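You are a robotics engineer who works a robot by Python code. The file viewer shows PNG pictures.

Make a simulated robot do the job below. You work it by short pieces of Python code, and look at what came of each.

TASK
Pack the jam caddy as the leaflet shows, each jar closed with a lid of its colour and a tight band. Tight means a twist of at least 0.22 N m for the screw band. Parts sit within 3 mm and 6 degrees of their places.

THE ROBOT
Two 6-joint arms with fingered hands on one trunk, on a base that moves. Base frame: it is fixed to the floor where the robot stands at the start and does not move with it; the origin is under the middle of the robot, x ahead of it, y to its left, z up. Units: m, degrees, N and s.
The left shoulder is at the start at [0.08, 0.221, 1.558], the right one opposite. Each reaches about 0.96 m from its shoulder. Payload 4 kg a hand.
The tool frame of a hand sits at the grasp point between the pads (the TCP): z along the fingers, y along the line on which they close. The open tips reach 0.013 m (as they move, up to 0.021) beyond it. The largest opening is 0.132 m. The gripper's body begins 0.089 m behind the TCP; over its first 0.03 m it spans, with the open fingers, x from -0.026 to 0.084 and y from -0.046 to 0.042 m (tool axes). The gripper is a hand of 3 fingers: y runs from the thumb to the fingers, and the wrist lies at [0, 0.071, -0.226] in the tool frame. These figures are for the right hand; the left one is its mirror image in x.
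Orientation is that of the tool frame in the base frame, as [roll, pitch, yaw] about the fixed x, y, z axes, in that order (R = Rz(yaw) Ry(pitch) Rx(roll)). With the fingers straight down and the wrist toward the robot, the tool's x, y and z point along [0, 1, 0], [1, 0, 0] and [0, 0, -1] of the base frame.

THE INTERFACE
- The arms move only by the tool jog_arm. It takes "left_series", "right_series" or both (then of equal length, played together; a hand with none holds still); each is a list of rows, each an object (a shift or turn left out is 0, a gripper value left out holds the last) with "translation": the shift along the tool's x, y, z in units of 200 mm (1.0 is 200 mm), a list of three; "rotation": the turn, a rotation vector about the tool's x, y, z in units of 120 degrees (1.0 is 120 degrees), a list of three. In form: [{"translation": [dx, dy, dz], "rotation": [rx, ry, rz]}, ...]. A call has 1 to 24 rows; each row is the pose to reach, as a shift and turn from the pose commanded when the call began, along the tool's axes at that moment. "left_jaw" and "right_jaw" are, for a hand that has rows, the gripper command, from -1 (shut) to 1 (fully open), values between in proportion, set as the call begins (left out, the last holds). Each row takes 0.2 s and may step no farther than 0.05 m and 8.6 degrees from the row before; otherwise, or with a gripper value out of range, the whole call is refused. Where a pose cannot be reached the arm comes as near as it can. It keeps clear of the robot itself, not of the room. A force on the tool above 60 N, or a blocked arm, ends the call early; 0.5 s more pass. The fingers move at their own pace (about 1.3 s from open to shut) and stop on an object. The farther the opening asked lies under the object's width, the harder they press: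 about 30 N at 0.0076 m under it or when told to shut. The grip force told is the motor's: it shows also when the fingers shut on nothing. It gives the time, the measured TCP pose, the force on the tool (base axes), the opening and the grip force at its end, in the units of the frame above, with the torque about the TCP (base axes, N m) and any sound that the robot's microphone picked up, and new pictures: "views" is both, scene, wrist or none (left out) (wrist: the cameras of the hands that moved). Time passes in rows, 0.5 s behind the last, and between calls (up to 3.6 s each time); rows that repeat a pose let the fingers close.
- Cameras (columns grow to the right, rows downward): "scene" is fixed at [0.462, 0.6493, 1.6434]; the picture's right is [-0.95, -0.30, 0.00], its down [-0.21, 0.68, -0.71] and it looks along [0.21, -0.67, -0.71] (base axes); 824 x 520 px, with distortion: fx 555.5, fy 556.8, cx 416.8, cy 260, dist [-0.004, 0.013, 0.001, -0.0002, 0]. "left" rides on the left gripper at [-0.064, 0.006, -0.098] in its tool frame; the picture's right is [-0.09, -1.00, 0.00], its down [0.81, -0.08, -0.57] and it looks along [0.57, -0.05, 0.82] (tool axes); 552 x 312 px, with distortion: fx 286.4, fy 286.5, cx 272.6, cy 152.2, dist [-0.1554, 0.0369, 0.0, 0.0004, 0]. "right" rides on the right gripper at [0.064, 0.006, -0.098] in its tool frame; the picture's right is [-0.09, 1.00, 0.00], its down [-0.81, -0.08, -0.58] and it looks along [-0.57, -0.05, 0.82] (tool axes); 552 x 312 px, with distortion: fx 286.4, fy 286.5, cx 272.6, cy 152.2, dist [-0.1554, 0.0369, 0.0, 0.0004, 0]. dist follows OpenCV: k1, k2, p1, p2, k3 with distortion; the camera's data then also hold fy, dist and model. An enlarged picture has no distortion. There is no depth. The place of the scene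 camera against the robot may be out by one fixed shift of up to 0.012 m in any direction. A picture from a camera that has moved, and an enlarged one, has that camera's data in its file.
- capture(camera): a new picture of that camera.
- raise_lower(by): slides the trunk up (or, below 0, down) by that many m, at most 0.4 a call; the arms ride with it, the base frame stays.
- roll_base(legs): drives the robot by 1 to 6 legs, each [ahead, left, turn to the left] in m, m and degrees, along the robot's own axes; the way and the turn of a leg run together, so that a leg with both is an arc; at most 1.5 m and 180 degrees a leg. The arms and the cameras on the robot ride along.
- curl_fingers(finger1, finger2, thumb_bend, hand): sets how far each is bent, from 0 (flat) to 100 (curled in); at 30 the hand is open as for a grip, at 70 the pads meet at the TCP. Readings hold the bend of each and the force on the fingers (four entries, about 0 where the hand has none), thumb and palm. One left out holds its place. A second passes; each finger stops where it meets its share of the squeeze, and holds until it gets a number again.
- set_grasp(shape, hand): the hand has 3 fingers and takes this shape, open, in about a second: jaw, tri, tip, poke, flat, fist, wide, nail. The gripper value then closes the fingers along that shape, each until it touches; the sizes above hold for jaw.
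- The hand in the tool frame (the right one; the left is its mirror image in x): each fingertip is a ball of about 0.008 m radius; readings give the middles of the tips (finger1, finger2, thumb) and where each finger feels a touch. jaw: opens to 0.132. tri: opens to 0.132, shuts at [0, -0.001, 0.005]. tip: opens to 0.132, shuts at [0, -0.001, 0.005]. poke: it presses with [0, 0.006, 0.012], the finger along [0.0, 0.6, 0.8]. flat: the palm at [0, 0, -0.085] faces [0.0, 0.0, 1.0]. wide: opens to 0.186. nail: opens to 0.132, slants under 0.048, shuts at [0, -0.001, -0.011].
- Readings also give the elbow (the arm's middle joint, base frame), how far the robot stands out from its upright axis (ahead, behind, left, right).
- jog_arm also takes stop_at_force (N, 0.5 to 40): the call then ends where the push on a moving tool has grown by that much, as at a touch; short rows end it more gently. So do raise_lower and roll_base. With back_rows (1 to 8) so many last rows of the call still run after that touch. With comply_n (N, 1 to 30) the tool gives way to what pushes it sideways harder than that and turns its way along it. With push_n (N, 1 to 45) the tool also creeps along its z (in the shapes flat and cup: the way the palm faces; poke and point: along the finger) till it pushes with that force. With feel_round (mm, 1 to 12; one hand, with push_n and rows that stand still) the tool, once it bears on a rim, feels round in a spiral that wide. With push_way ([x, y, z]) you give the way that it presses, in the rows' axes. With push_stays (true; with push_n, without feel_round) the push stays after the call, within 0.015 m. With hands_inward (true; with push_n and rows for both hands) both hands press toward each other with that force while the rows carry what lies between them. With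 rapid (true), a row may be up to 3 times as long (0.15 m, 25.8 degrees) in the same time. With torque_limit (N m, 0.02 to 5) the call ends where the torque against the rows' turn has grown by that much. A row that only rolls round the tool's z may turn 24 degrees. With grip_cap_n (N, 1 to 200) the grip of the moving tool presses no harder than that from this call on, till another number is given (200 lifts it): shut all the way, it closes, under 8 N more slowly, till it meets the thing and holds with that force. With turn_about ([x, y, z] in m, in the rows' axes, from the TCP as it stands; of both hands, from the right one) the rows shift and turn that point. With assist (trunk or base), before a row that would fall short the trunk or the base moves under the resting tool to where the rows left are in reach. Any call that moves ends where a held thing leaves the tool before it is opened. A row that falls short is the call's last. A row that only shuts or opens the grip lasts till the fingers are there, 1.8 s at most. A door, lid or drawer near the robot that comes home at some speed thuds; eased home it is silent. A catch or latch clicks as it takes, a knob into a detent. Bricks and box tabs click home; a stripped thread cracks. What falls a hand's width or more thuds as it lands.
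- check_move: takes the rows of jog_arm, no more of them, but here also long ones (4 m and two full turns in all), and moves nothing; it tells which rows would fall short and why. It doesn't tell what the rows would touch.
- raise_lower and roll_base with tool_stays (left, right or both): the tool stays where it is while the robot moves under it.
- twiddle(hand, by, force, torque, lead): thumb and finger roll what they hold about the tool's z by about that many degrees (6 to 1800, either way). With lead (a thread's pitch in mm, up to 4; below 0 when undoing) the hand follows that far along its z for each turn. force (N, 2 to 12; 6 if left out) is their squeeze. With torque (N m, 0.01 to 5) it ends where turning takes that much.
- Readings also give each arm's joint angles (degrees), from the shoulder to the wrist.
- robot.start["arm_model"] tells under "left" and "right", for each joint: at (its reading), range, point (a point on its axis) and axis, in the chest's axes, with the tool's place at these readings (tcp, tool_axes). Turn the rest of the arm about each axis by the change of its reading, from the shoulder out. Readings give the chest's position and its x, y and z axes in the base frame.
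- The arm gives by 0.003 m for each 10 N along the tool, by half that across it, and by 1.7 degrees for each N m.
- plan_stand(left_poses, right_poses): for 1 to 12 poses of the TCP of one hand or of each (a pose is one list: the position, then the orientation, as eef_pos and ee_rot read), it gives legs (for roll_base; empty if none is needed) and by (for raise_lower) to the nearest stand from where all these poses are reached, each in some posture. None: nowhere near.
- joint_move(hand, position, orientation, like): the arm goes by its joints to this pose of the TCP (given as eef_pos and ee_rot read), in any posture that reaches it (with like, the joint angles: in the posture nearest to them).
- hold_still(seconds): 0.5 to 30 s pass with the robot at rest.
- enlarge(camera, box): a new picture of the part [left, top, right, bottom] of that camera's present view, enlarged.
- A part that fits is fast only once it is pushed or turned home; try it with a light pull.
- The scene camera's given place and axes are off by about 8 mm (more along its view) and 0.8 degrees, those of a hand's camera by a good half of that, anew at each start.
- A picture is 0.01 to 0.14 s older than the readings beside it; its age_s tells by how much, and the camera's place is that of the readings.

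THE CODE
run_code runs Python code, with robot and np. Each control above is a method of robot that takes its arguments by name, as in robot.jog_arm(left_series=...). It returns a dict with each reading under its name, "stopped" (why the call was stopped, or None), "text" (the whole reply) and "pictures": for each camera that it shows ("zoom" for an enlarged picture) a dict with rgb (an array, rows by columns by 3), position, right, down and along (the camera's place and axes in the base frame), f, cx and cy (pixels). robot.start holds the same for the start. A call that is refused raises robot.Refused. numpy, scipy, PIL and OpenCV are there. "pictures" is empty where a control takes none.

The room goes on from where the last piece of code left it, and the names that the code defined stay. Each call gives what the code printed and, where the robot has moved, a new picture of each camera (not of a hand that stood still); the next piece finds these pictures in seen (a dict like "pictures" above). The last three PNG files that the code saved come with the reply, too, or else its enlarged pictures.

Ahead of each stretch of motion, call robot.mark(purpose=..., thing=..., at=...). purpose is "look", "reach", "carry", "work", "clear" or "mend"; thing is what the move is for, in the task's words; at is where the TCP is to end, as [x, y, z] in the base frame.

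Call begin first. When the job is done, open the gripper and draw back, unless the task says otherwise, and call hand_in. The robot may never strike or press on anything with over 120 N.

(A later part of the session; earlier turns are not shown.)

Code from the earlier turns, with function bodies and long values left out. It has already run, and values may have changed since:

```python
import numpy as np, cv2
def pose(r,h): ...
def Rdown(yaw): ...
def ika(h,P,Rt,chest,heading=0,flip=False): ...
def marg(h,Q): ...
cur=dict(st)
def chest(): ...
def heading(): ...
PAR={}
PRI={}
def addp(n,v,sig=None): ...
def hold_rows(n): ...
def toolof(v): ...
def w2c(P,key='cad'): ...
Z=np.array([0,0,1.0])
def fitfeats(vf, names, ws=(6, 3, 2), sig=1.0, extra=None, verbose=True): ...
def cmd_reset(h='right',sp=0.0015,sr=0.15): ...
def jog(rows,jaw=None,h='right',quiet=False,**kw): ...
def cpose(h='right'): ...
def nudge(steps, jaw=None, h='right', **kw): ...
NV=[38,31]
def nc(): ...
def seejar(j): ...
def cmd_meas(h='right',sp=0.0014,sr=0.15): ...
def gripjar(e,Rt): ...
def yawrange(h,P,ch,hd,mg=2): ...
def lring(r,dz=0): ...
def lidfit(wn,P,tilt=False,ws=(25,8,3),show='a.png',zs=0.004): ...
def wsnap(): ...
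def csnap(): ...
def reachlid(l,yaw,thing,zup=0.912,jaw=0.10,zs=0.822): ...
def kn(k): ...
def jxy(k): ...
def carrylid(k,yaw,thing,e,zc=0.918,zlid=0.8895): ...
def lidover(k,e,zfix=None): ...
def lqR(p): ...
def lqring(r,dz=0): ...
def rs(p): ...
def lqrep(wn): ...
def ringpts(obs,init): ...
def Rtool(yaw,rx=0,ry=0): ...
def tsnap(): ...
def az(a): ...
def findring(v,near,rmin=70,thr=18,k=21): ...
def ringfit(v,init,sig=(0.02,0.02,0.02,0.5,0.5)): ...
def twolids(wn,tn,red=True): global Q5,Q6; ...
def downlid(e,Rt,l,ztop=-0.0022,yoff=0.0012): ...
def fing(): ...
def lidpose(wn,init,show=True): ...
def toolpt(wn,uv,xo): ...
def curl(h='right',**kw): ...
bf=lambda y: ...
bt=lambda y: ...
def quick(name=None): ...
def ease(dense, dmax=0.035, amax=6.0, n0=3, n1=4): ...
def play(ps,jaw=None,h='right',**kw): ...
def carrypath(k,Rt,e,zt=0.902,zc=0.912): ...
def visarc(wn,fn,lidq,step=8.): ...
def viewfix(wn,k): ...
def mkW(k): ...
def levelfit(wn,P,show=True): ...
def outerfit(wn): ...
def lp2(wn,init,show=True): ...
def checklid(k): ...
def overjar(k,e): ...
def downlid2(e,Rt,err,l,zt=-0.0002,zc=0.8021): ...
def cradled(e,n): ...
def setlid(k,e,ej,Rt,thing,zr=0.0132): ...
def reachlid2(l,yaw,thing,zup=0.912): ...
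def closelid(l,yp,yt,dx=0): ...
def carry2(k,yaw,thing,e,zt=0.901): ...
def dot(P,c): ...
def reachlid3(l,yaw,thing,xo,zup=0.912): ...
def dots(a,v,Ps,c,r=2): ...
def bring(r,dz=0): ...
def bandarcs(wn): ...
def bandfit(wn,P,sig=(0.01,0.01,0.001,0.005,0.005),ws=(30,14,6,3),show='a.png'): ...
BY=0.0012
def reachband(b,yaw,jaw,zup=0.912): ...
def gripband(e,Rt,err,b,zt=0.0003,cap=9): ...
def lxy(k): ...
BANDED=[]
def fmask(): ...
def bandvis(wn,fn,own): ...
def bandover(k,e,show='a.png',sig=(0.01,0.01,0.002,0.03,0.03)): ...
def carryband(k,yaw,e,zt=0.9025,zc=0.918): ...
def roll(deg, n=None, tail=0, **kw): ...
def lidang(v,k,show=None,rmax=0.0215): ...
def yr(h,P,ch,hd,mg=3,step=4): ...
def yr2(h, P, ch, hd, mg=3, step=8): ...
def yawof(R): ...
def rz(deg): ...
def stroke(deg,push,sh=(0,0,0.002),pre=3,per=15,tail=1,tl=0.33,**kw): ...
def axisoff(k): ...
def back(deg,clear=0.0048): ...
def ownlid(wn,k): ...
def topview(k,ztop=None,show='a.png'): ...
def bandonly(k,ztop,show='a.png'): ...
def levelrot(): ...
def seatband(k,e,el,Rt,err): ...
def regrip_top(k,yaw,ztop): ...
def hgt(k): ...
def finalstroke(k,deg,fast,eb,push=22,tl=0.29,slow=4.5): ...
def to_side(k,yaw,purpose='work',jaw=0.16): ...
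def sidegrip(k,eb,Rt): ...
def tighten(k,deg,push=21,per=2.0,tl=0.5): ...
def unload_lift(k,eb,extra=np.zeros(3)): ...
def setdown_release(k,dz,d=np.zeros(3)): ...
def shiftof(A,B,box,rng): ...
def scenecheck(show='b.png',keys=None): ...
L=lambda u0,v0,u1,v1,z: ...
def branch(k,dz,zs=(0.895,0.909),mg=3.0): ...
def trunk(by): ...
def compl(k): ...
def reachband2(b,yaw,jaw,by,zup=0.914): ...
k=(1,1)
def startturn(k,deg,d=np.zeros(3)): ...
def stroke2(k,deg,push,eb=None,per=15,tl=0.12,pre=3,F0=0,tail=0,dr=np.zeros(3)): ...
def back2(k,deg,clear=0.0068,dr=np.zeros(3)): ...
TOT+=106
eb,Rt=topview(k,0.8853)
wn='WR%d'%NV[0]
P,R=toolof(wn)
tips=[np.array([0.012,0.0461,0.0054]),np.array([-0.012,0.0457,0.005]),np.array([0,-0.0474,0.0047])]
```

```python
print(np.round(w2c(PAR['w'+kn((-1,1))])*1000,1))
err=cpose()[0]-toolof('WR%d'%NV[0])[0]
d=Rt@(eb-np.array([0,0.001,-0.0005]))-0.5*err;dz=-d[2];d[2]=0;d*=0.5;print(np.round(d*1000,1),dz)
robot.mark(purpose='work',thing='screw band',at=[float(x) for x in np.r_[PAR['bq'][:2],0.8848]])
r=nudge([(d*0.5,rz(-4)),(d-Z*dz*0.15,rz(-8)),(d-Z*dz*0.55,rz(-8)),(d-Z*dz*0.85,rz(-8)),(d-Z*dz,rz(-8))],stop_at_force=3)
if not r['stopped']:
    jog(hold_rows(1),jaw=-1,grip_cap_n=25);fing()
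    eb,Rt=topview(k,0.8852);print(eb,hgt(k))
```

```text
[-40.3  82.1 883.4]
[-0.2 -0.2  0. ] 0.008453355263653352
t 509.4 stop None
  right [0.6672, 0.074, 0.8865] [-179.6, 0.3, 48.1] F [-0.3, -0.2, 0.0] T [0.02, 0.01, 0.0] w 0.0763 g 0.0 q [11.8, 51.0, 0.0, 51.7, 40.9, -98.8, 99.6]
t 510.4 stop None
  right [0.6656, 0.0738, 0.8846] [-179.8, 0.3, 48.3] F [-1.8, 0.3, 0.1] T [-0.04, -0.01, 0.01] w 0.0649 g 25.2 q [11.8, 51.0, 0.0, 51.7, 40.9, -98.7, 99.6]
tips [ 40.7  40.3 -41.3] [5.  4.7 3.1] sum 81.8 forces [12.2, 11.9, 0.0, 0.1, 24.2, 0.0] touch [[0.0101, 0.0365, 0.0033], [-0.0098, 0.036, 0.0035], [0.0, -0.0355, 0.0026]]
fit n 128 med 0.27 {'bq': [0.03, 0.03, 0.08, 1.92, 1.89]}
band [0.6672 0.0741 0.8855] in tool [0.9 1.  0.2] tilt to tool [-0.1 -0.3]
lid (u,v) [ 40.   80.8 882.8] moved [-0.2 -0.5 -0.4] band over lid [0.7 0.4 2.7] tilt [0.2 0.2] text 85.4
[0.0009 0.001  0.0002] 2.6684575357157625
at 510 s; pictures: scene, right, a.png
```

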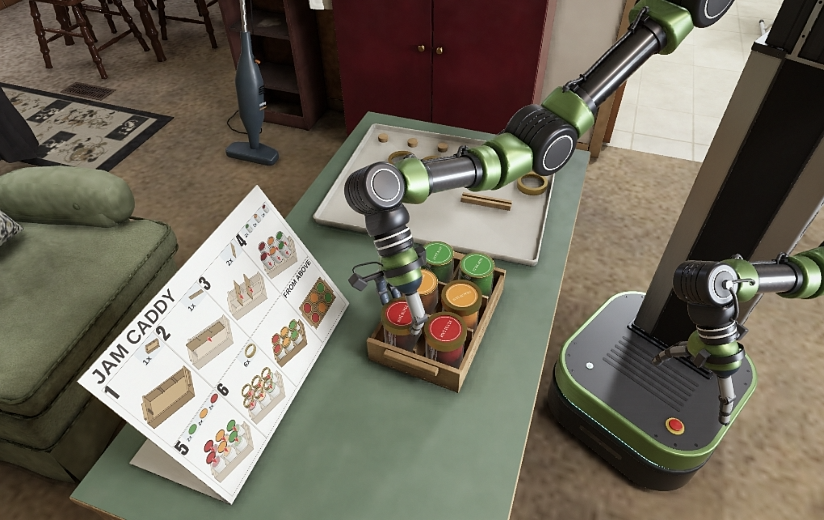

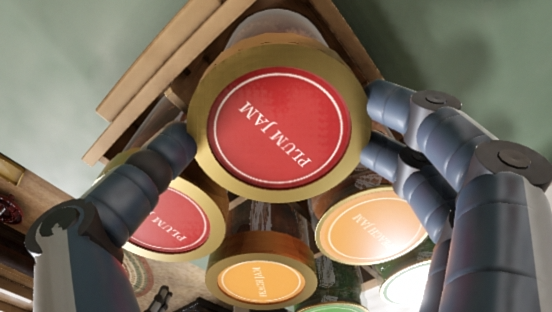

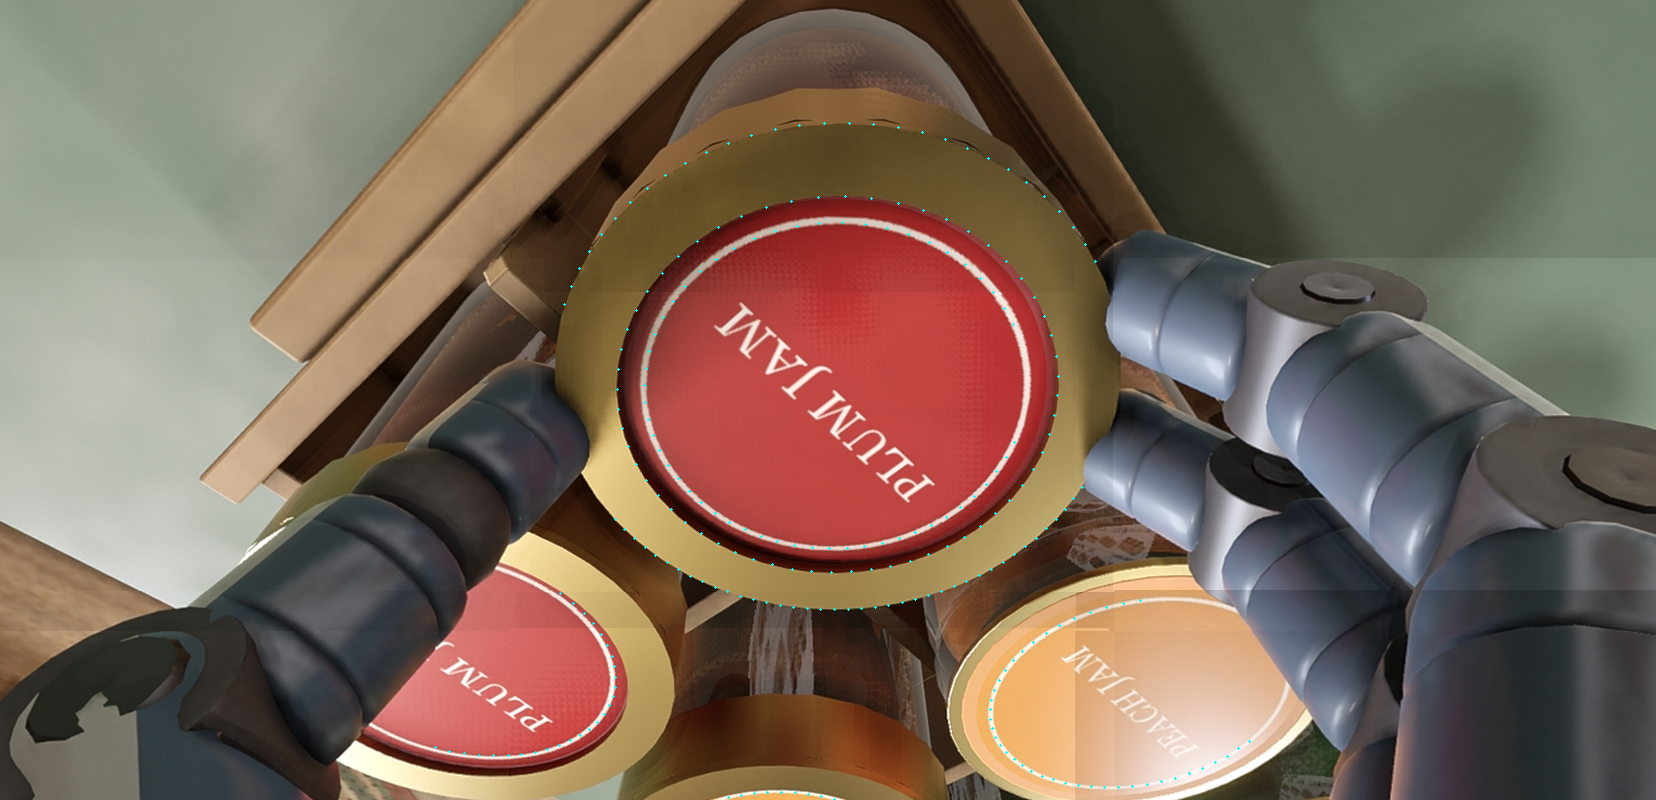

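```python
print(NV)
for i in range(NV[0]-48,NV[0]+1):
    try:
        P,R=toolof('WR%d'%i);print(i,np.round(P,4),round(yawof(R),1))
    except Exception as ex: print(i,ex)
```

```text
[197, 61]
149 [0.587  0.0842 0.9057] 76.9
150 [0.5867 0.0853 0.9007] -15.0
151 [0.5858 0.0865 0.9021] 76.9
152 [0.5863 0.0853 0.9009] -14.9
153 [0.5845 0.0852 0.9054] 77.0
154 [0.5865 0.0845 0.8987] -15.0
155 [0.587  0.0851 0.9032] 77.1
156 [0.5864 0.0857 0.8973] -14.9
157 [0.5854 0.0851 0.9005] 77.0
158 [0.587  0.086  0.8959] -14.9
159 [0.5863 0.0847 0.9011] 76.9
160 [0.5917 0.0875 0.899 ] -3.6
161 [0.5919 0.0879 0.8994] -3.6
162 [0.5899 0.0822 0.9044] 38.1
163 [0.5899 0.0826 0.8841] 38.1
164 [0.5855 0.0839 0.8886] 47.0
165 [0.5852 0.0877 0.8815] 35.6
166 [0.5857 0.0845 0.8859] 35.0
167 [0.5852 0.0846 0.8837] 35.0
168 [ 0.594  -0.4733  0.8216] -30.1
169 [ 0.5956 -0.4709  0.8027] -30.1
170 [0.5777 0.0032 0.9001] 49.0
171 [0.5759 0.0019 0.8896] 48.9
172 [0.5755 0.0011 0.9088] 73.1
173 [0.5768 0.0015 0.9101] 73.3
174 [0.5759 0.0012 0.9083] 73.0
175 [0.5763 0.0008 0.9046] 73.0
176 [0.5764 0.0009 0.9034] 73.0
177 [ 0.5776 -0.0007  0.8961] -17.6
178 [ 0.5778 -0.0011  0.9021] 43.8
179 [ 0.5775 -0.0003  0.8834] 43.8
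180 [0.5755 0.0004 0.8812] 34.6
181 [0.5759 0.0034 0.8834] 33.9
182 [0.576  0.0018 0.8836] 33.9
183 [0.576  0.0045 0.8828] 33.9
184 [0.576  0.005  0.8831] 33.9
185 [ 0.9319 -0.4671  0.8269] -29.9
186 [ 0.9319 -0.4678  0.804 ] -30.0
187 [0.6673 0.0722 0.9026] 56.0
188 [0.666  0.0722 0.8905] 55.9
189 [0.6653 0.0724 0.8896] 29.9
190 [0.6662 0.0719 0.9093] 83.6
191 [0.6654 0.0734 0.9072] 83.3
192 [0.6657 0.0733 0.9054] 83.6
193 [0.667  0.0747 0.904 ] 83.7
194 [0.6659 0.0735 0.896 ] -22.5
195 [0.6649 0.074  0.9029] 56.4
196 [0.6663 0.0743 0.8937] 56.3
197 [0.6658 0.0742 0.8857] 48.3
at 510 s; pictures: none, as the robot has not moved
```

```python
import copy,io,contextlib
def gapfit(i,kk,ztop=0.885):
    wn='WR%d'%i;n='w'+kn(kk);sv={a:(PAR[a].copy(),PRI[a]) for a in (n,'bq')}
    with contextlib.redirect_stdout(io.StringIO()):
        P,R=toolof(wn);p0=np.r_[P[:2],ztop]
        bandfit(wn,p0,sig=(0.005,0.005,0.003,0.03,0.03),ws=(30,14,8,5,3),show=None)
        B=PAR['bq'].copy()
        addp(n,np.r_[B[:2],B[2]-0.002],[0.003,0.003,0.003])
        fo={'W'+kn(kk):bandvis(wn,'W'+kn(kk),True)}
        fitfeats({wn:fo},[n],ws=(14,6,3,3),sig=1.0,verbose=False)
        L=PAR[n].copy()
    for a in sv: PAR[a]=sv[a][0];PRI[a]=sv[a][1]
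    return B,L
for i,kk in [(159,(-1,1)),(162,(-1,1)),(163,(-1,1)),(165,(-1,1)),(166,(-1,1)),(167,(-1,1)),(177,(-1,0)),(178,(-1,0)),(179,(-1,0)),(180,(-1,0)),(182,(-1,0)),(183,(-1,0)),(184,(-1,0)),(194,(1,1)),(195,(1,1)),(196,(1,1)),(197,(1,1))]:
    try:
        B,L=gapfit(i,kk);print(i,np.round(B[2],4),np.round(L[2],4),np.round((B[:3]-L)*1000,2),np.round(np.degrees(B[3:]),1))
    except Exception as ex: print(i,'err',ex)
```

```text
159 0.8831 0.8824 [-2.2  -0.65  0.71] [-1.9 -3.2]
162 0.8847 0.8829 [-0.18  0.15  1.83] [-0.  0.]
163 0.885 0.8835 [-0.49  0.17  1.54] [0.5 0.1]
165 0.8846 0.8829 [-0.45  0.45  1.72] [ 0.1 -0.1]
166 0.8826 0.8855 [-2.65  0.31 -2.9 ] [-3.   3.8]
167 0.885 0.8837 [-0.52  0.12  1.3 ] [ 0.2 -0.1]
177 0.8849 0.8834 [-0.44 -0.29  1.52] [ 0.3 -0.4]
178 0.8852 0.8826 [0.35 0.08 2.57] [ 0.1 -0. ]
179 0.885 0.8825 [0.33 0.14 2.48] [0.3 0. ]
180 0.8848 0.8823 [0.33 0.14 2.44] [ 0.  -0.1]
182 0.8851 0.8826 [0.38 0.07 2.55] [ 0.3 -0.1]
183 0.8849 0.8836 [-0.48 -0.49  1.31] [ 0.2 -0.1]
184 0.885 0.8836 [-0.43 -0.47  1.41] [ 0.2 -0. ]
194 0.8856 0.8839 [0.01 0.03 1.7 ] [0.  0.1]
195 0.8854 0.8838 [ 0.11 -0.28  1.6 ] [-0.   0.1]
196 0.8854 0.8834 [ 0.1  -0.03  2.  ] [-0.   0.1]
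197 0.8855 0.8836 [ 0.08 -0.03  1.93] [0.1 0.2]
at 510 s; pictures: none, as the robot has not moved
```

```python
def sideturn(k,deg,push=5,per=4,tl=0.14,d=np.zeros(3)):
    R=pose(cur,'right')[1];c=-(compl(k)*[1,1,0])*push+d
    P0,_=cpose();robot.mark(purpose='work',thing='screw band',at=[float(x) for x in P0])
    n=int(np.ceil(deg/per))
    rows=[dict(translation=[float(x) for x in R.T@(c*min(1,(i+1)/3)-Z*0.001)/0.2],rotation=[0,0,float(deg*np.clip(i,0,n)/n/120)]) for i in range(n+1)]
    r=jog(rows,push_n=push,torque_limit=tl);fing();return r
r=sideturn(k,15,d=np.array([0,0.0006,0]));TOT+=15
eb,Rt=topview(k,0.8852);print(eb,hgt(k))
```

```text
t 511.9 stop None
  right [0.6659, 0.0751, 0.8852] [-179.8, -0.1, 33.6] F [-0.3, 1.3, 4.5] T [-0.04, -0.01, 0.04] w 0.0647 g 25.0 q [11.4, 46.8, 0.0, 59.4, 38.2, -92.0, 112.8]
tips [ 40.7  40.3 -41.3] [5.  4.7 3.1] sum 81.8 forces [12.7, 12.2, 0.1, 0.0, 25.2, 0.0] touch [[0.0098, 0.037, 0.0047], [-0.0094, 0.0358, 0.0049], [-0.0007, -0.0344, 0.0035]]
fit n 127 med 0.26 {'bq': [0.04, 0.03, 0.08, 1.91, 1.97]}
band [0.6673 0.0739 0.8849] in tool [ 0.9  1.1 -0.2] tilt to tool [0. 0.]
lid (u,v) [ 40.4  81.4 883.1] moved [0.5 0.5 0.2] band over lid [ 0.4 -0.3  1.8] tilt [0.  0.1] text 84.5
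[ 0.0009  0.0011 -0.0002] 1.832339233742264
at 512 s; pictures: scene, right, a.png
```

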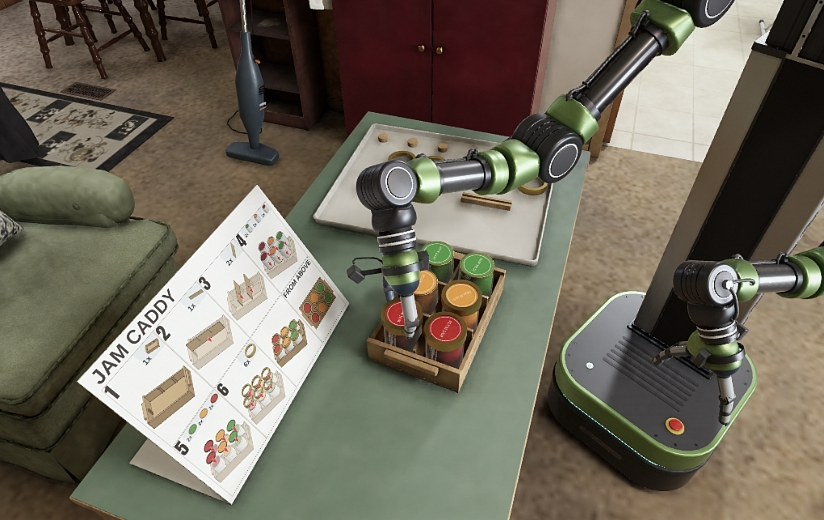

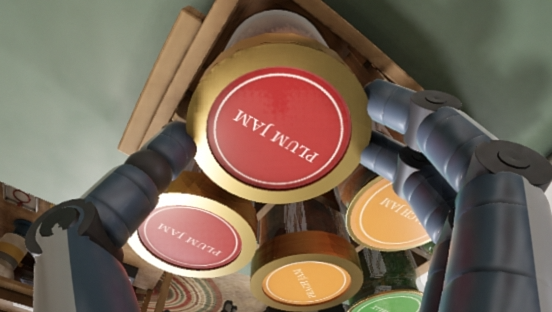

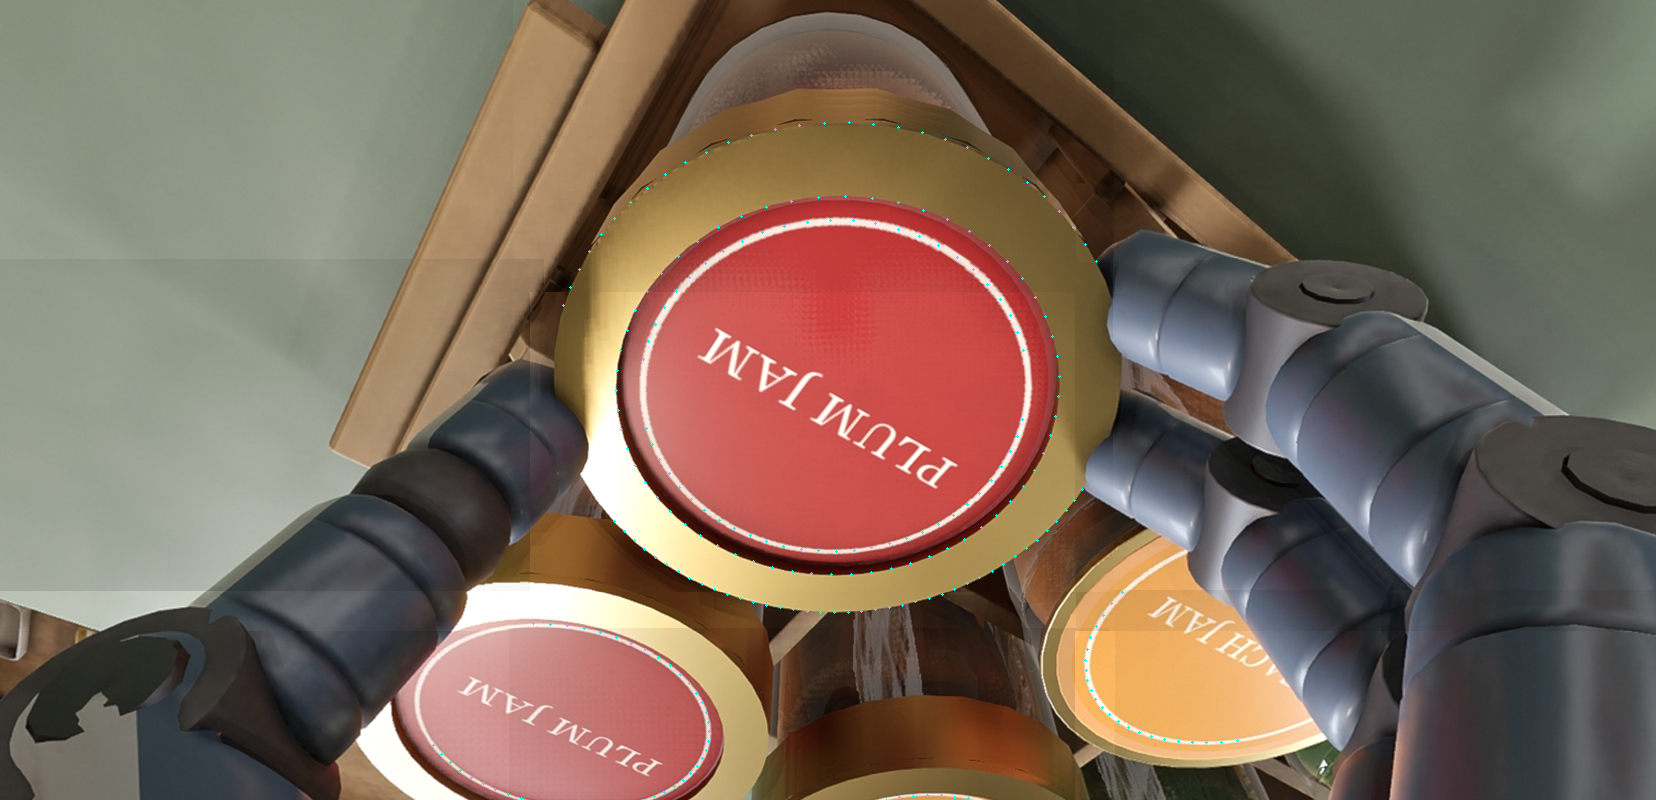

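```python
def reside(k,deg,jaw=0.11):
    Fz=max(cur['right_force'][2],0);c=compl(k)*Fz;P0,_=cpose()
    robot.mark(purpose='work',thing='screw band',at=[float(x) for x in P0])
    nu=max(1,int(np.ceil(Fz/8)))
    nudge([c*(i+1)/nu for i in range(nu)]);cmd_reset()
    n=int(np.ceil(deg/6));z=np.zeros(3)
    r=nudge([(z,rz(0))]+[(z,rz(deg*(i+1)/n)) for i in range(n)],jaw=jaw);fing()
    jog(hold_rows(1),jaw=-1,grip_cap_n=25);fing()
    return topview(k,0.885)
eb,Rt=reside(k,16);print(eb,hgt(k))
```

```text
t 512.4 stop None
  right [0.666, 0.0752, 0.8853] [-179.8, -0.1, 33.5] F [-1.6, -0.2, 2.1] T [-0.03, 0.01, 0.0] w 0.0647 g 24.5 q [11.4, 46.9, 0.0, 59.2, 38.2, -91.9, 112.9]
t 514.1 stop None
  right [0.6654, 0.0754, 0.8829] [-179.8, 0.3, 49.3] F [-0.1, 0.0, 0.3] T [-0.01, 0.0, -0.03] w 0.0722 g 0.0 q [11.6, 51.2, 0.0, 50.8, 40.7, -98.8, 98.4]
tips [ 44.3  45.3 -44.6] [5.6 5.6 4. ] sum 89.4 forces [0.0, 0.0, 0.0, 0.1, 0.0, 0.1] touch 
t 515.2 stop None
  right [0.6654, 0.0755, 0.8828] [-179.9, 0.3, 49.3] F [-0.3, 0.1, 0.6] T [-0.04, -0.05, 0.03] w 0.0648 g 24.8 q [11.6, 51.3, 0.0, 50.8, 40.6, -98.8, 98.4]
tips [ 42.1  41.8 -39.2] [4.9 5.  3.8] sum 81.2 forces [12.7, 12.9, 0.0, 0.1, 25.9, 0.0] touch [[0.01, 0.0366, 0.005], [-0.0101, 0.0368, 0.0057], [0.0005, -0.0351, 0.0024]]
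fit n 127 med 0.26 {'bq': [0.03, 0.03, 0.08, 1.85, 1.81]}
band [0.6676 0.0734 0.8851] in tool [ 0.2  2.1 -2.2] tilt to tool [ 0.6 -0.3]
lid (u,v) [ 40.5  80.7 883. ] moved [ 0.  -0.7 -0.1] band over lid [ 0.7 -0.2  2.1] tilt [0.4 0.5] text 84.5
[ 0.0002  0.0021 -0.0022] 2.0943694981526706
at 515 s; pictures: scene, right, a.png
```

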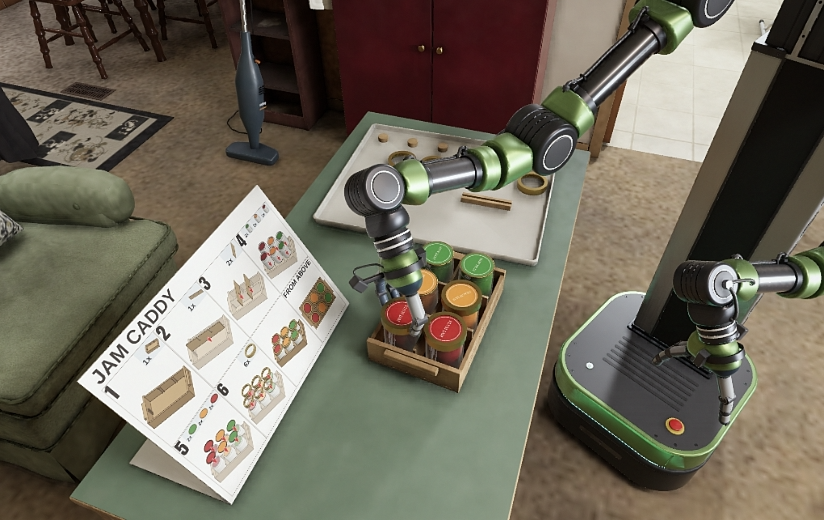

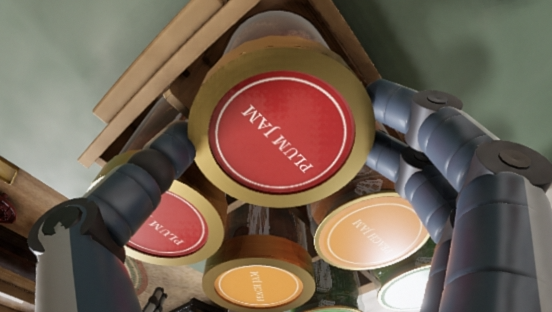

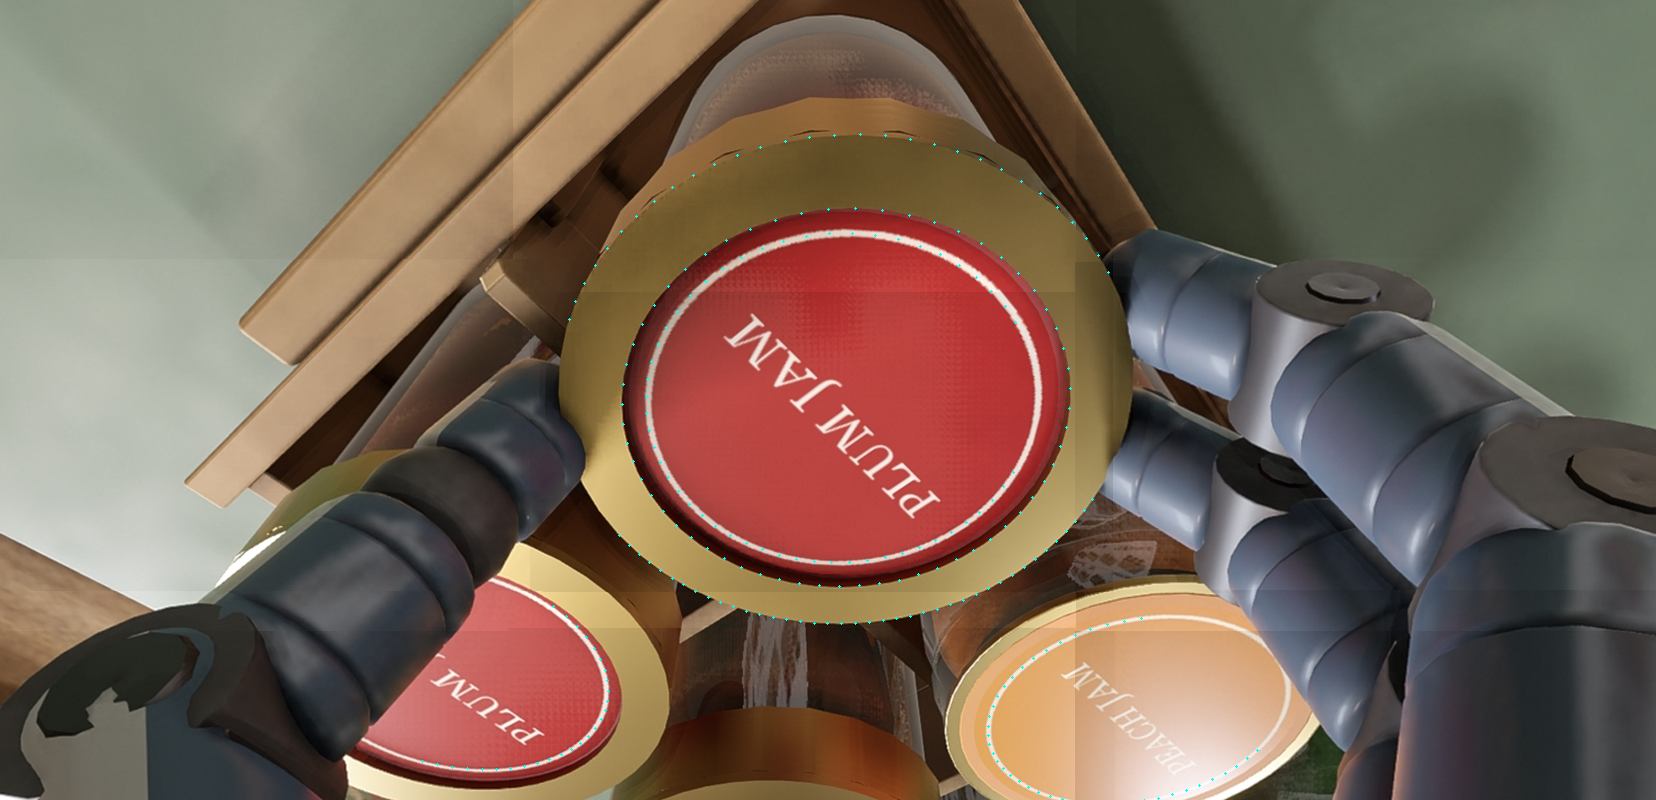

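```python
r=tighten(k,15);print(r['stopped']);TOT+=15
eb,Rt=topview(k,0.8848);print(eb,hgt(k))
```

```text
guide [0.2 1.9 0. ]
t 518.3 stop None
  right [0.6659, 0.0756, 0.881] [179.9, -0.7, 34.8] F [1.5, 0.2, 21.4] T [-0.22, -0.14, 0.32] w 0.0644 g 25.2 q [11.3, 47.2, 0.0, 57.7, 38.0, -91.4, 110.9]
tips [ 42.1  41.8 -39.7] [4.9 5.  2.5] sum 81.6 forces [15.4, 14.2, 0.1, 0.1, 27.4, 0.0] touch [[0.0081, 0.0384, 0.0053], [-0.01, 0.0369, 0.0055], [0.0002, -0.0347, 0.0037]]
None
fit n 127 med 0.24 {'bq': [0.03, 0.03, 0.08, 1.78, 1.83]}
band [0.6674 0.0737 0.8847] in tool [ 0.4  2.  -4.4] tilt to tool [0.3 0.5]
lid (u,v) [ 40.3  80.5 882.5] moved [-0.2 -0.2 -0.5] band over lid [0.7 0.3 2.2] tilt [0.1 0. ] text 81.6
[ 0.0004  0.002  -0.0044] 2.1928137243049095
at 518 s; pictures: scene, right, a.png
```

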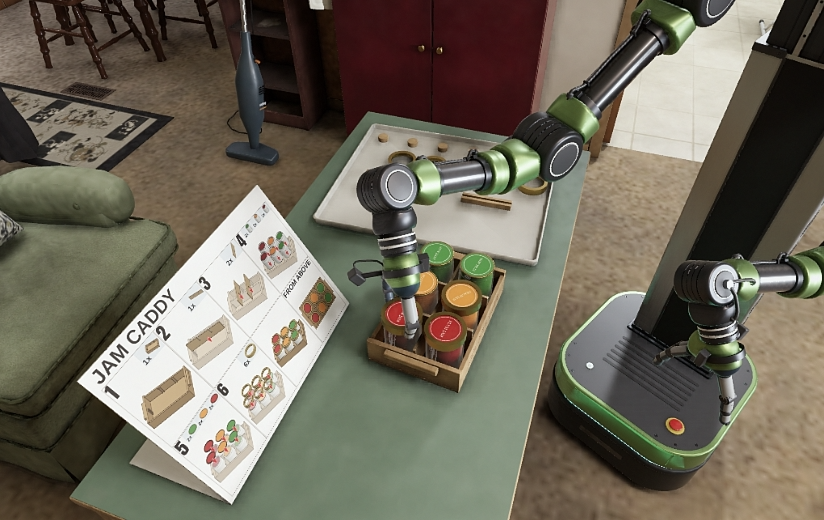

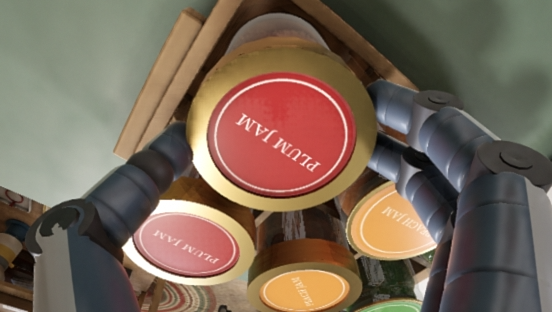

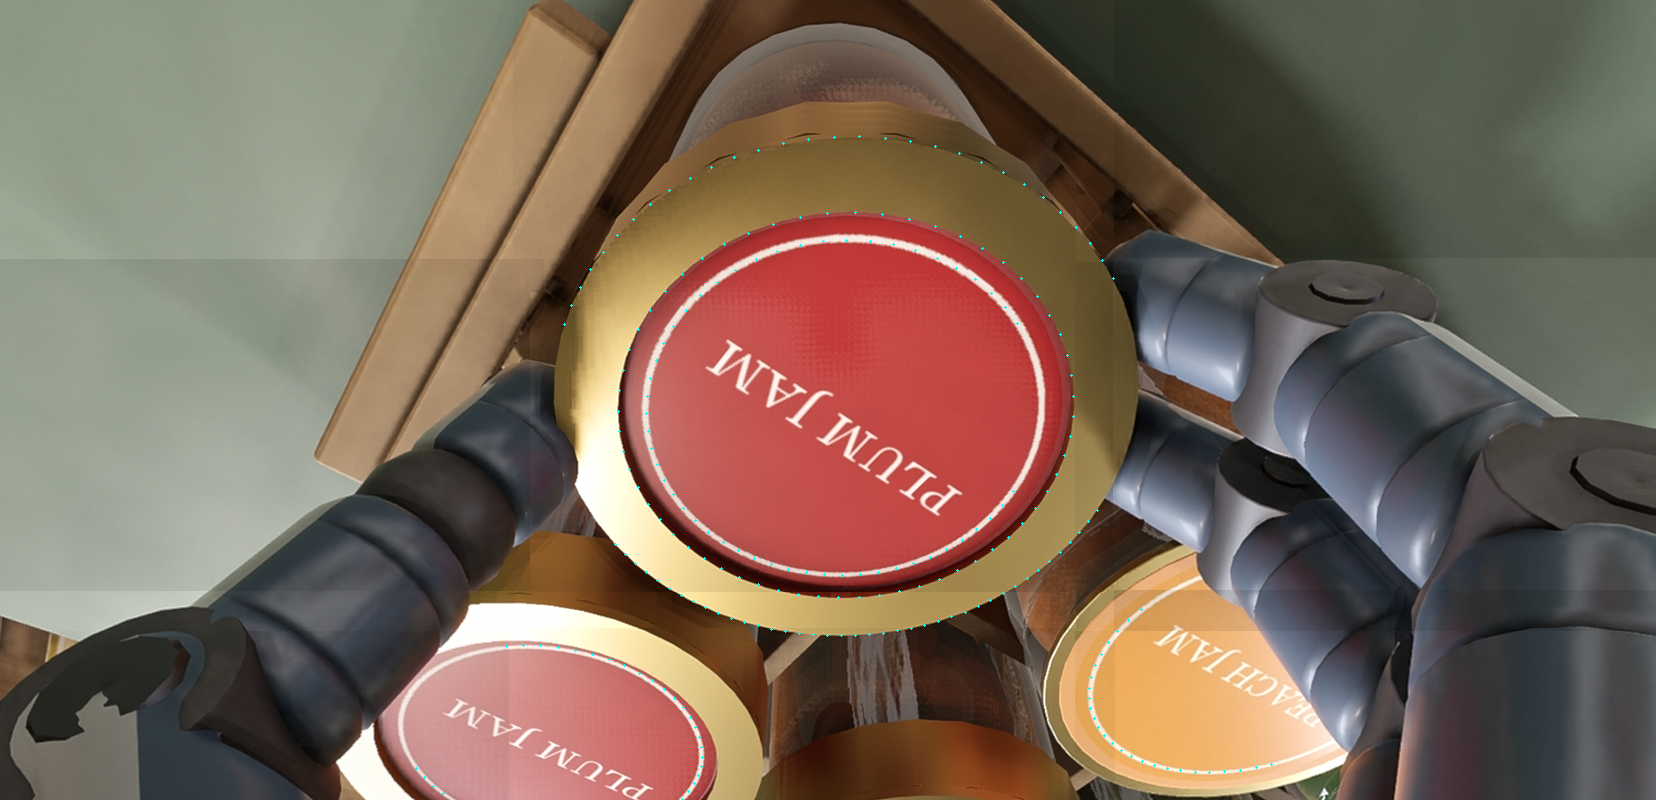

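```python
def unload_release(k,jaw=0.13):
    Fz=max(cur['right_force'][2],0);c=compl(k)*Fz;P0,_=pose(cur,'right')
    robot.mark(purpose='clear',thing='screw band',at=[float(x) for x in P0+Z*0.03])
    nudge([c/3,c*2/3,c*0.95]);cmd_reset()
    nudge([Z*0.0],jaw=jaw,grip_cap_n=9);fing()
    return topview(k,0.8848)
eb,Rt=unload_release(k);print(eb,np.round(w2c(PAR['bq'][:3])*1000,1))
BANDED.append(k);cmd_meas(sp=0.0008,sr=0.08);print(BANDED)
```

```text
t 519.2 stop None
  right [0.6665, 0.0767, 0.8811] [179.7, 0.0, 34.2] F [-1.4, -1.1, 5.3] T [-0.13, -0.1, 0.01] w 0.0645 g 24.7 q [11.2, 47.6, 0.0, 57.5, 37.9, -91.6, 111.8]
t 521.0 stop None
  right [0.6666, 0.0771, 0.8811] [179.7, 0.1, 34.2] F [-1.7, 0.3, -0.7] T [0.0, 0.02, 0.01] w 0.0747 g 0.2 q [11.2, 47.6, 0.0, 57.6, 37.9, -91.7, 111.9]
tips [ 46.4  44.6 -46.1] [4.3 4.6 3.3] sum 91.6 forces [0.0, 0.1, 0.1, 0.1, 0.0, 0.0] touch 
fit n 127 med 0.23 {'bq': [0.04, 0.03, 0.08, 1.77, 1.8]}
band [0.6677 0.0749 0.8848] in tool [ 0.   2.2 -3.4] tilt to tool [ 0.4 -0.2]
lid (u,v) [ 40.3  82.1 882.7] moved [0.2 1.6 0.2] band over lid [ 0.8 -0.1  2.1] tilt [-0.   0.1] text 80.2
[ 0.      0.0022 -0.0034] [ 41.1  82.1 884.8]
[(-1, 1), (-1, 0), (1, 1)]
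at 521 s; pictures: scene, right, a.png
```

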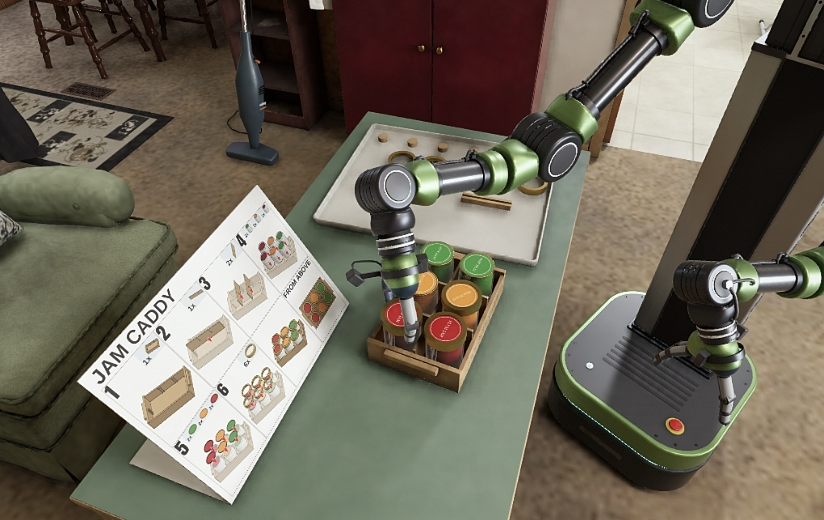

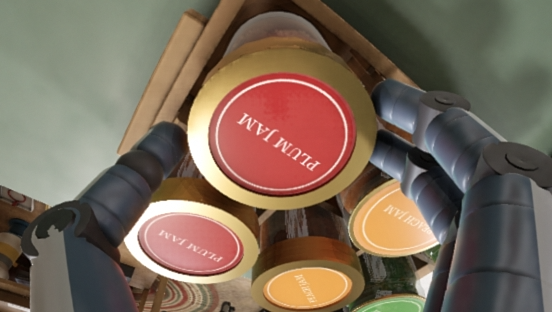

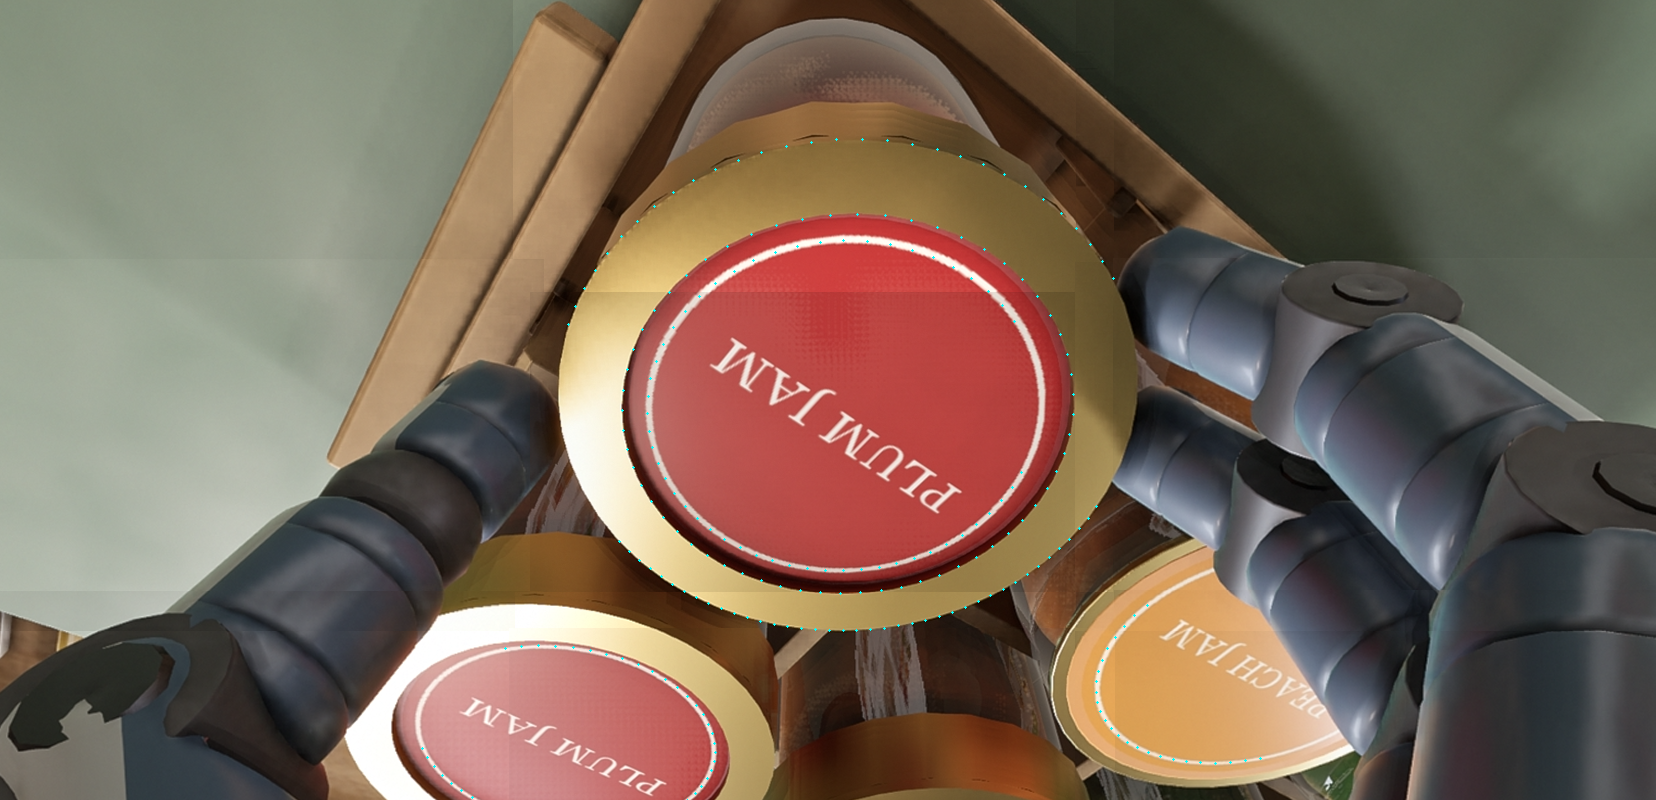

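```python
PAR['w'+kn(k)][2]=0.883
for kk in [(1,0),(1,-1),(-1,-1)]:
    print(kk,[(dz,branch(kk,dz,zs=(0.894,0.909),mg=2.5)) for dz in (0,0.04,0.08,0.10,0.12,0.14,0.16,0.18,0.2,0.22,0.24,0.26,0.28)])
for b in ['b2','b3','b6']:
    print(b,[(dz,(lambda Q: None if Q is None else (round(marg('right',Q)),round(Q[3])))(ika('right',np.r_[PAR[b],0.803],Rdown(-30),chest()+Z*dz,heading())[0])) for dz in (0,0.06,0.12,0.16,0.2,0.24,0.28)])
```

```text
(1, 0) [(0, (-26, 50, 76)), (0.04, (-26, 58, 84)), (0.08, (-28, 66, 94)), (0.1, (-28, 72, 100)), (0.12, (-28, 78, 106)), (0.14, (-28, 90, 118)), (0.16, (-28, 92, 120)), (0.18, (-30, 82, 112)), (0.2, (-30, 70, 100)), (0.22, (-30, 60, 90)), (0.24, (-30, 50, 80)), (0.26, None), (0.28, None)]
(1, -1) [(0, None), (0.04, (-30, 40, 70)), (0.08, (-32, 48, 80)), (0.1, (-32, 52, 84)), (0.12, (-32, 56, 88)), (0.14, (-32, 62, 94)), (0.16, (-34, 66, 100)), (0.18, (-34, 72, 106)), (0.2, (-34, 80, 114)), (0.22, (-34, 90, 124)), (0.24, (-34, 122, 156)), (0.26, (-34, 96, 130)), (0.28, (-36, 78, 114))]
(-1, -1) [(0, None), (0.04, (-22, 42, 64)), (0.08, (-24, 50, 74)), (0.1, (-24, 54, 78)), (0.12, (-24, 58, 82)), (0.14, (-24, 64, 88)), (0.16, (-26, 68, 94)), (0.18, (-26, 72, 98)), (0.2, (-26, 78, 104)), (0.22, (-26, 84, 110)), (0.24, (-26, 92, 118)), (0.26, (-26, 102, 128)), (0.28, (-28, 126, 154))]
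b2 [(0, (25, 85)), (0.06, (33, 77)), (0.12, (39, 66)), (0.16, (39, 57)), (0.2, (39, 44)), (0.24, (18, 20)), (0.28, None)]
b3 [(0, (20, 103)), (0.06, (28, 95)), (0.12, (35, 86)), (0.16, (38, 78)), (0.2, (38, 70)), (0.24, (38, 59)), (0.28, (38, 45))]
b6 [(0, (7, 140)), (0.06, (16, 131)), (0.12, (26, 121)), (0.16, (27, 114)), (0.2, (27, 106)), (0.24, (27, 97)), (0.28, (27, 88))]
at 521 s; pictures: none, as the robot has not moved
```

```python
e,Rt,err=reachband('b2',-30,None);print(e)
```

```text
margin 11.11098824948671
t 525.0 stop None
  right [0.8478, -0.4689, 0.8175] [-179.9, 0.8, -30.0] F [0.2, -0.3, 0.9] T [0.0, -0.01, -0.01] w 0.0747 g 0.0 q [67.6, 24.5, 0.0, 86.7, 36.4, -92.3, 121.9]
fit n 130 med 0.24 {'bq': [0.04, 0.03, 0.1, 1.99, 2.21]}
band [ 0.847  -0.4709  0.8034] in tool [ 0.4  2.9 14.3] tilt to tool [-0.  -0.6]
cmd-actual [-0.5 -0.8  2.3]
[0.0004 0.0029 0.0143]
at 525 s; pictures: scene, right, a.png
```

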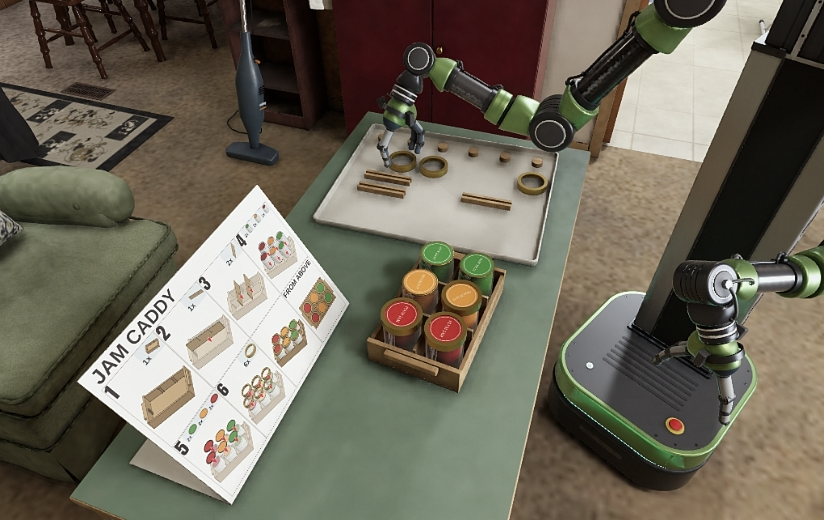

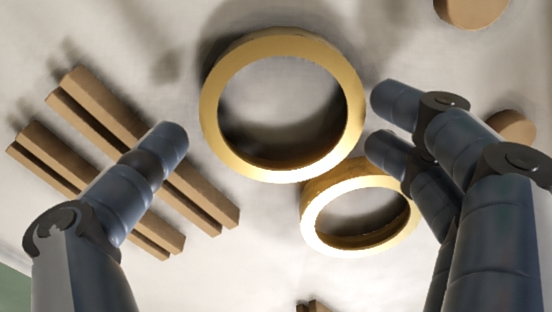

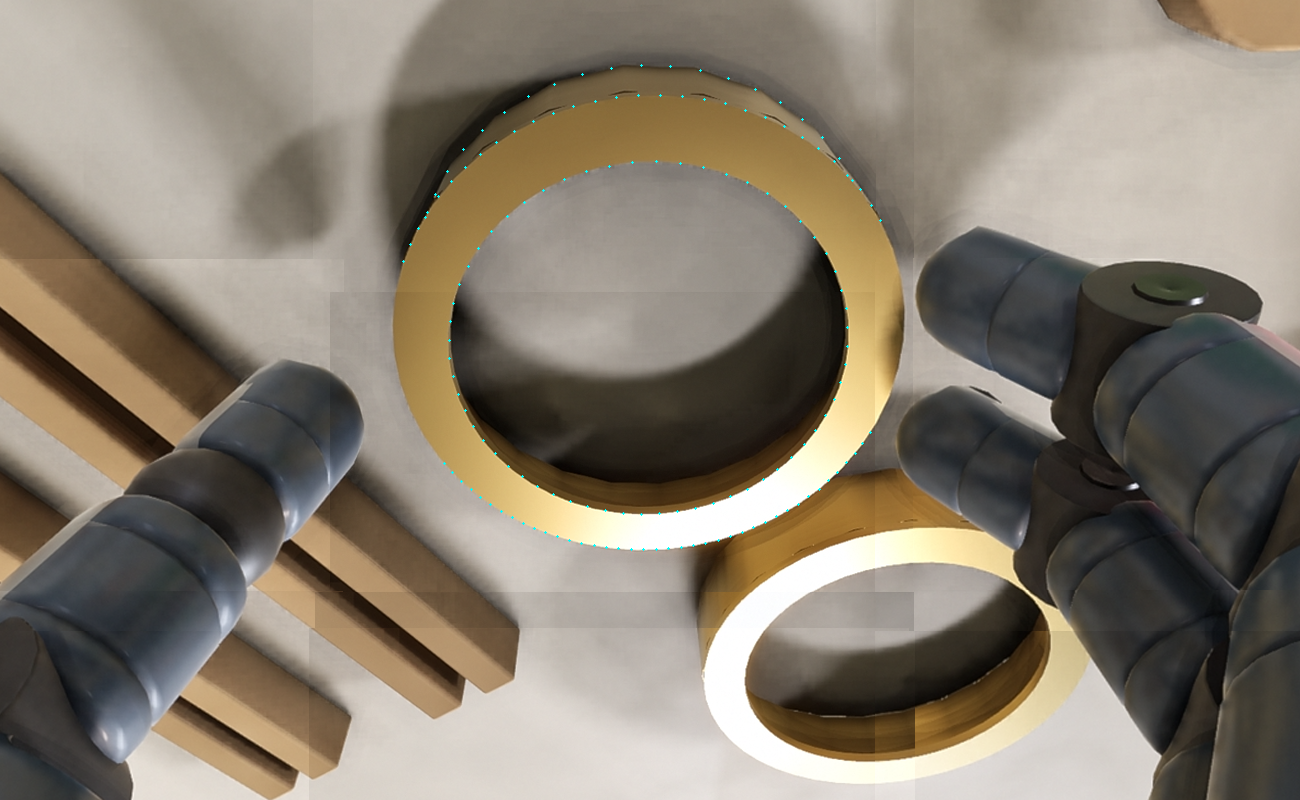

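```python
def gripband(e,Rt,err,b,zt=0.0003,cap=9,jaw=None):
    d=Rt@(e-np.array([0,BY,zt]))-0.7*err;dz=-d[2];d[2]=0
    n=np.linalg.norm(d);d=d*max(n-0.0005,0)/max(n,1e-9)*0.8;print('shift',np.round(d*1000,1),round(dz*1000,1))
    r=nudge([d*min(1,0.7+0.3*i)-Z*dz*f for i,f in enumerate((0.2,0.45,0.7,0.9,1))],jaw=jaw,stop_at_force=3)
    if r['stopped']: return None
    jog(hold_rows(1),jaw=-1,grip_cap_n=cap);fing()
    wn=wsnap();return bandfit(wn,np.r_[PAR[b],0.8029],sig=(0.01,0.01,0.002,0.03,0.03),ws=(14,8,5,3))
print(BY)
e=gripband(e,Rt,err*0.3,'b2',jaw=0.24);print(e)
```

```text
0.0012
shift [-0.3 -0.7  0. ] 14.5
t 526.4 stop None
  right [0.8472, -0.47, 0.8046] [-179.9, 0.7, -30.0] F [0.6, 0.4, -0.4] T [0.0, 0.0, -0.02] w 0.0816 g 0.0 q [67.7, 23.6, 0.0, 85.8, 36.4, -90.8, 120.7]
t 527.6 stop None
  right [0.8471, -0.47, 0.8043] [-179.9, 0.7, -30.0] F [-0.6, 0.2, -0.1] T [-0.01, -0.01, -0.02] w 0.0661 g 8.1 q [67.7, 23.6, 0.0, 85.8, 36.4, -90.8, 120.7]
tips [ 42.6  39.9 -42.5] [4.8 5.2 3.3] sum 83.8 forces [4.1, 3.6, 0.0, 0.1, 7.6, 0.0] touch [[0.0095, 0.0357, 0.005], [-0.0103, 0.0356, 0.005], [0.0008, -0.0373, 0.0021]]
fit n 130 med 0.28 {'bq': [0.03, 0.03, 0.08, 1.82, 2.02]}
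band [ 0.8484 -0.4709  0.8048] in tool [ 2.2  0.2 -0.4] tilt to tool [ 1.7 -0.5]
[ 0.0022  0.0002 -0.0004]
at 528 s; pictures: scene, right, a.png
```

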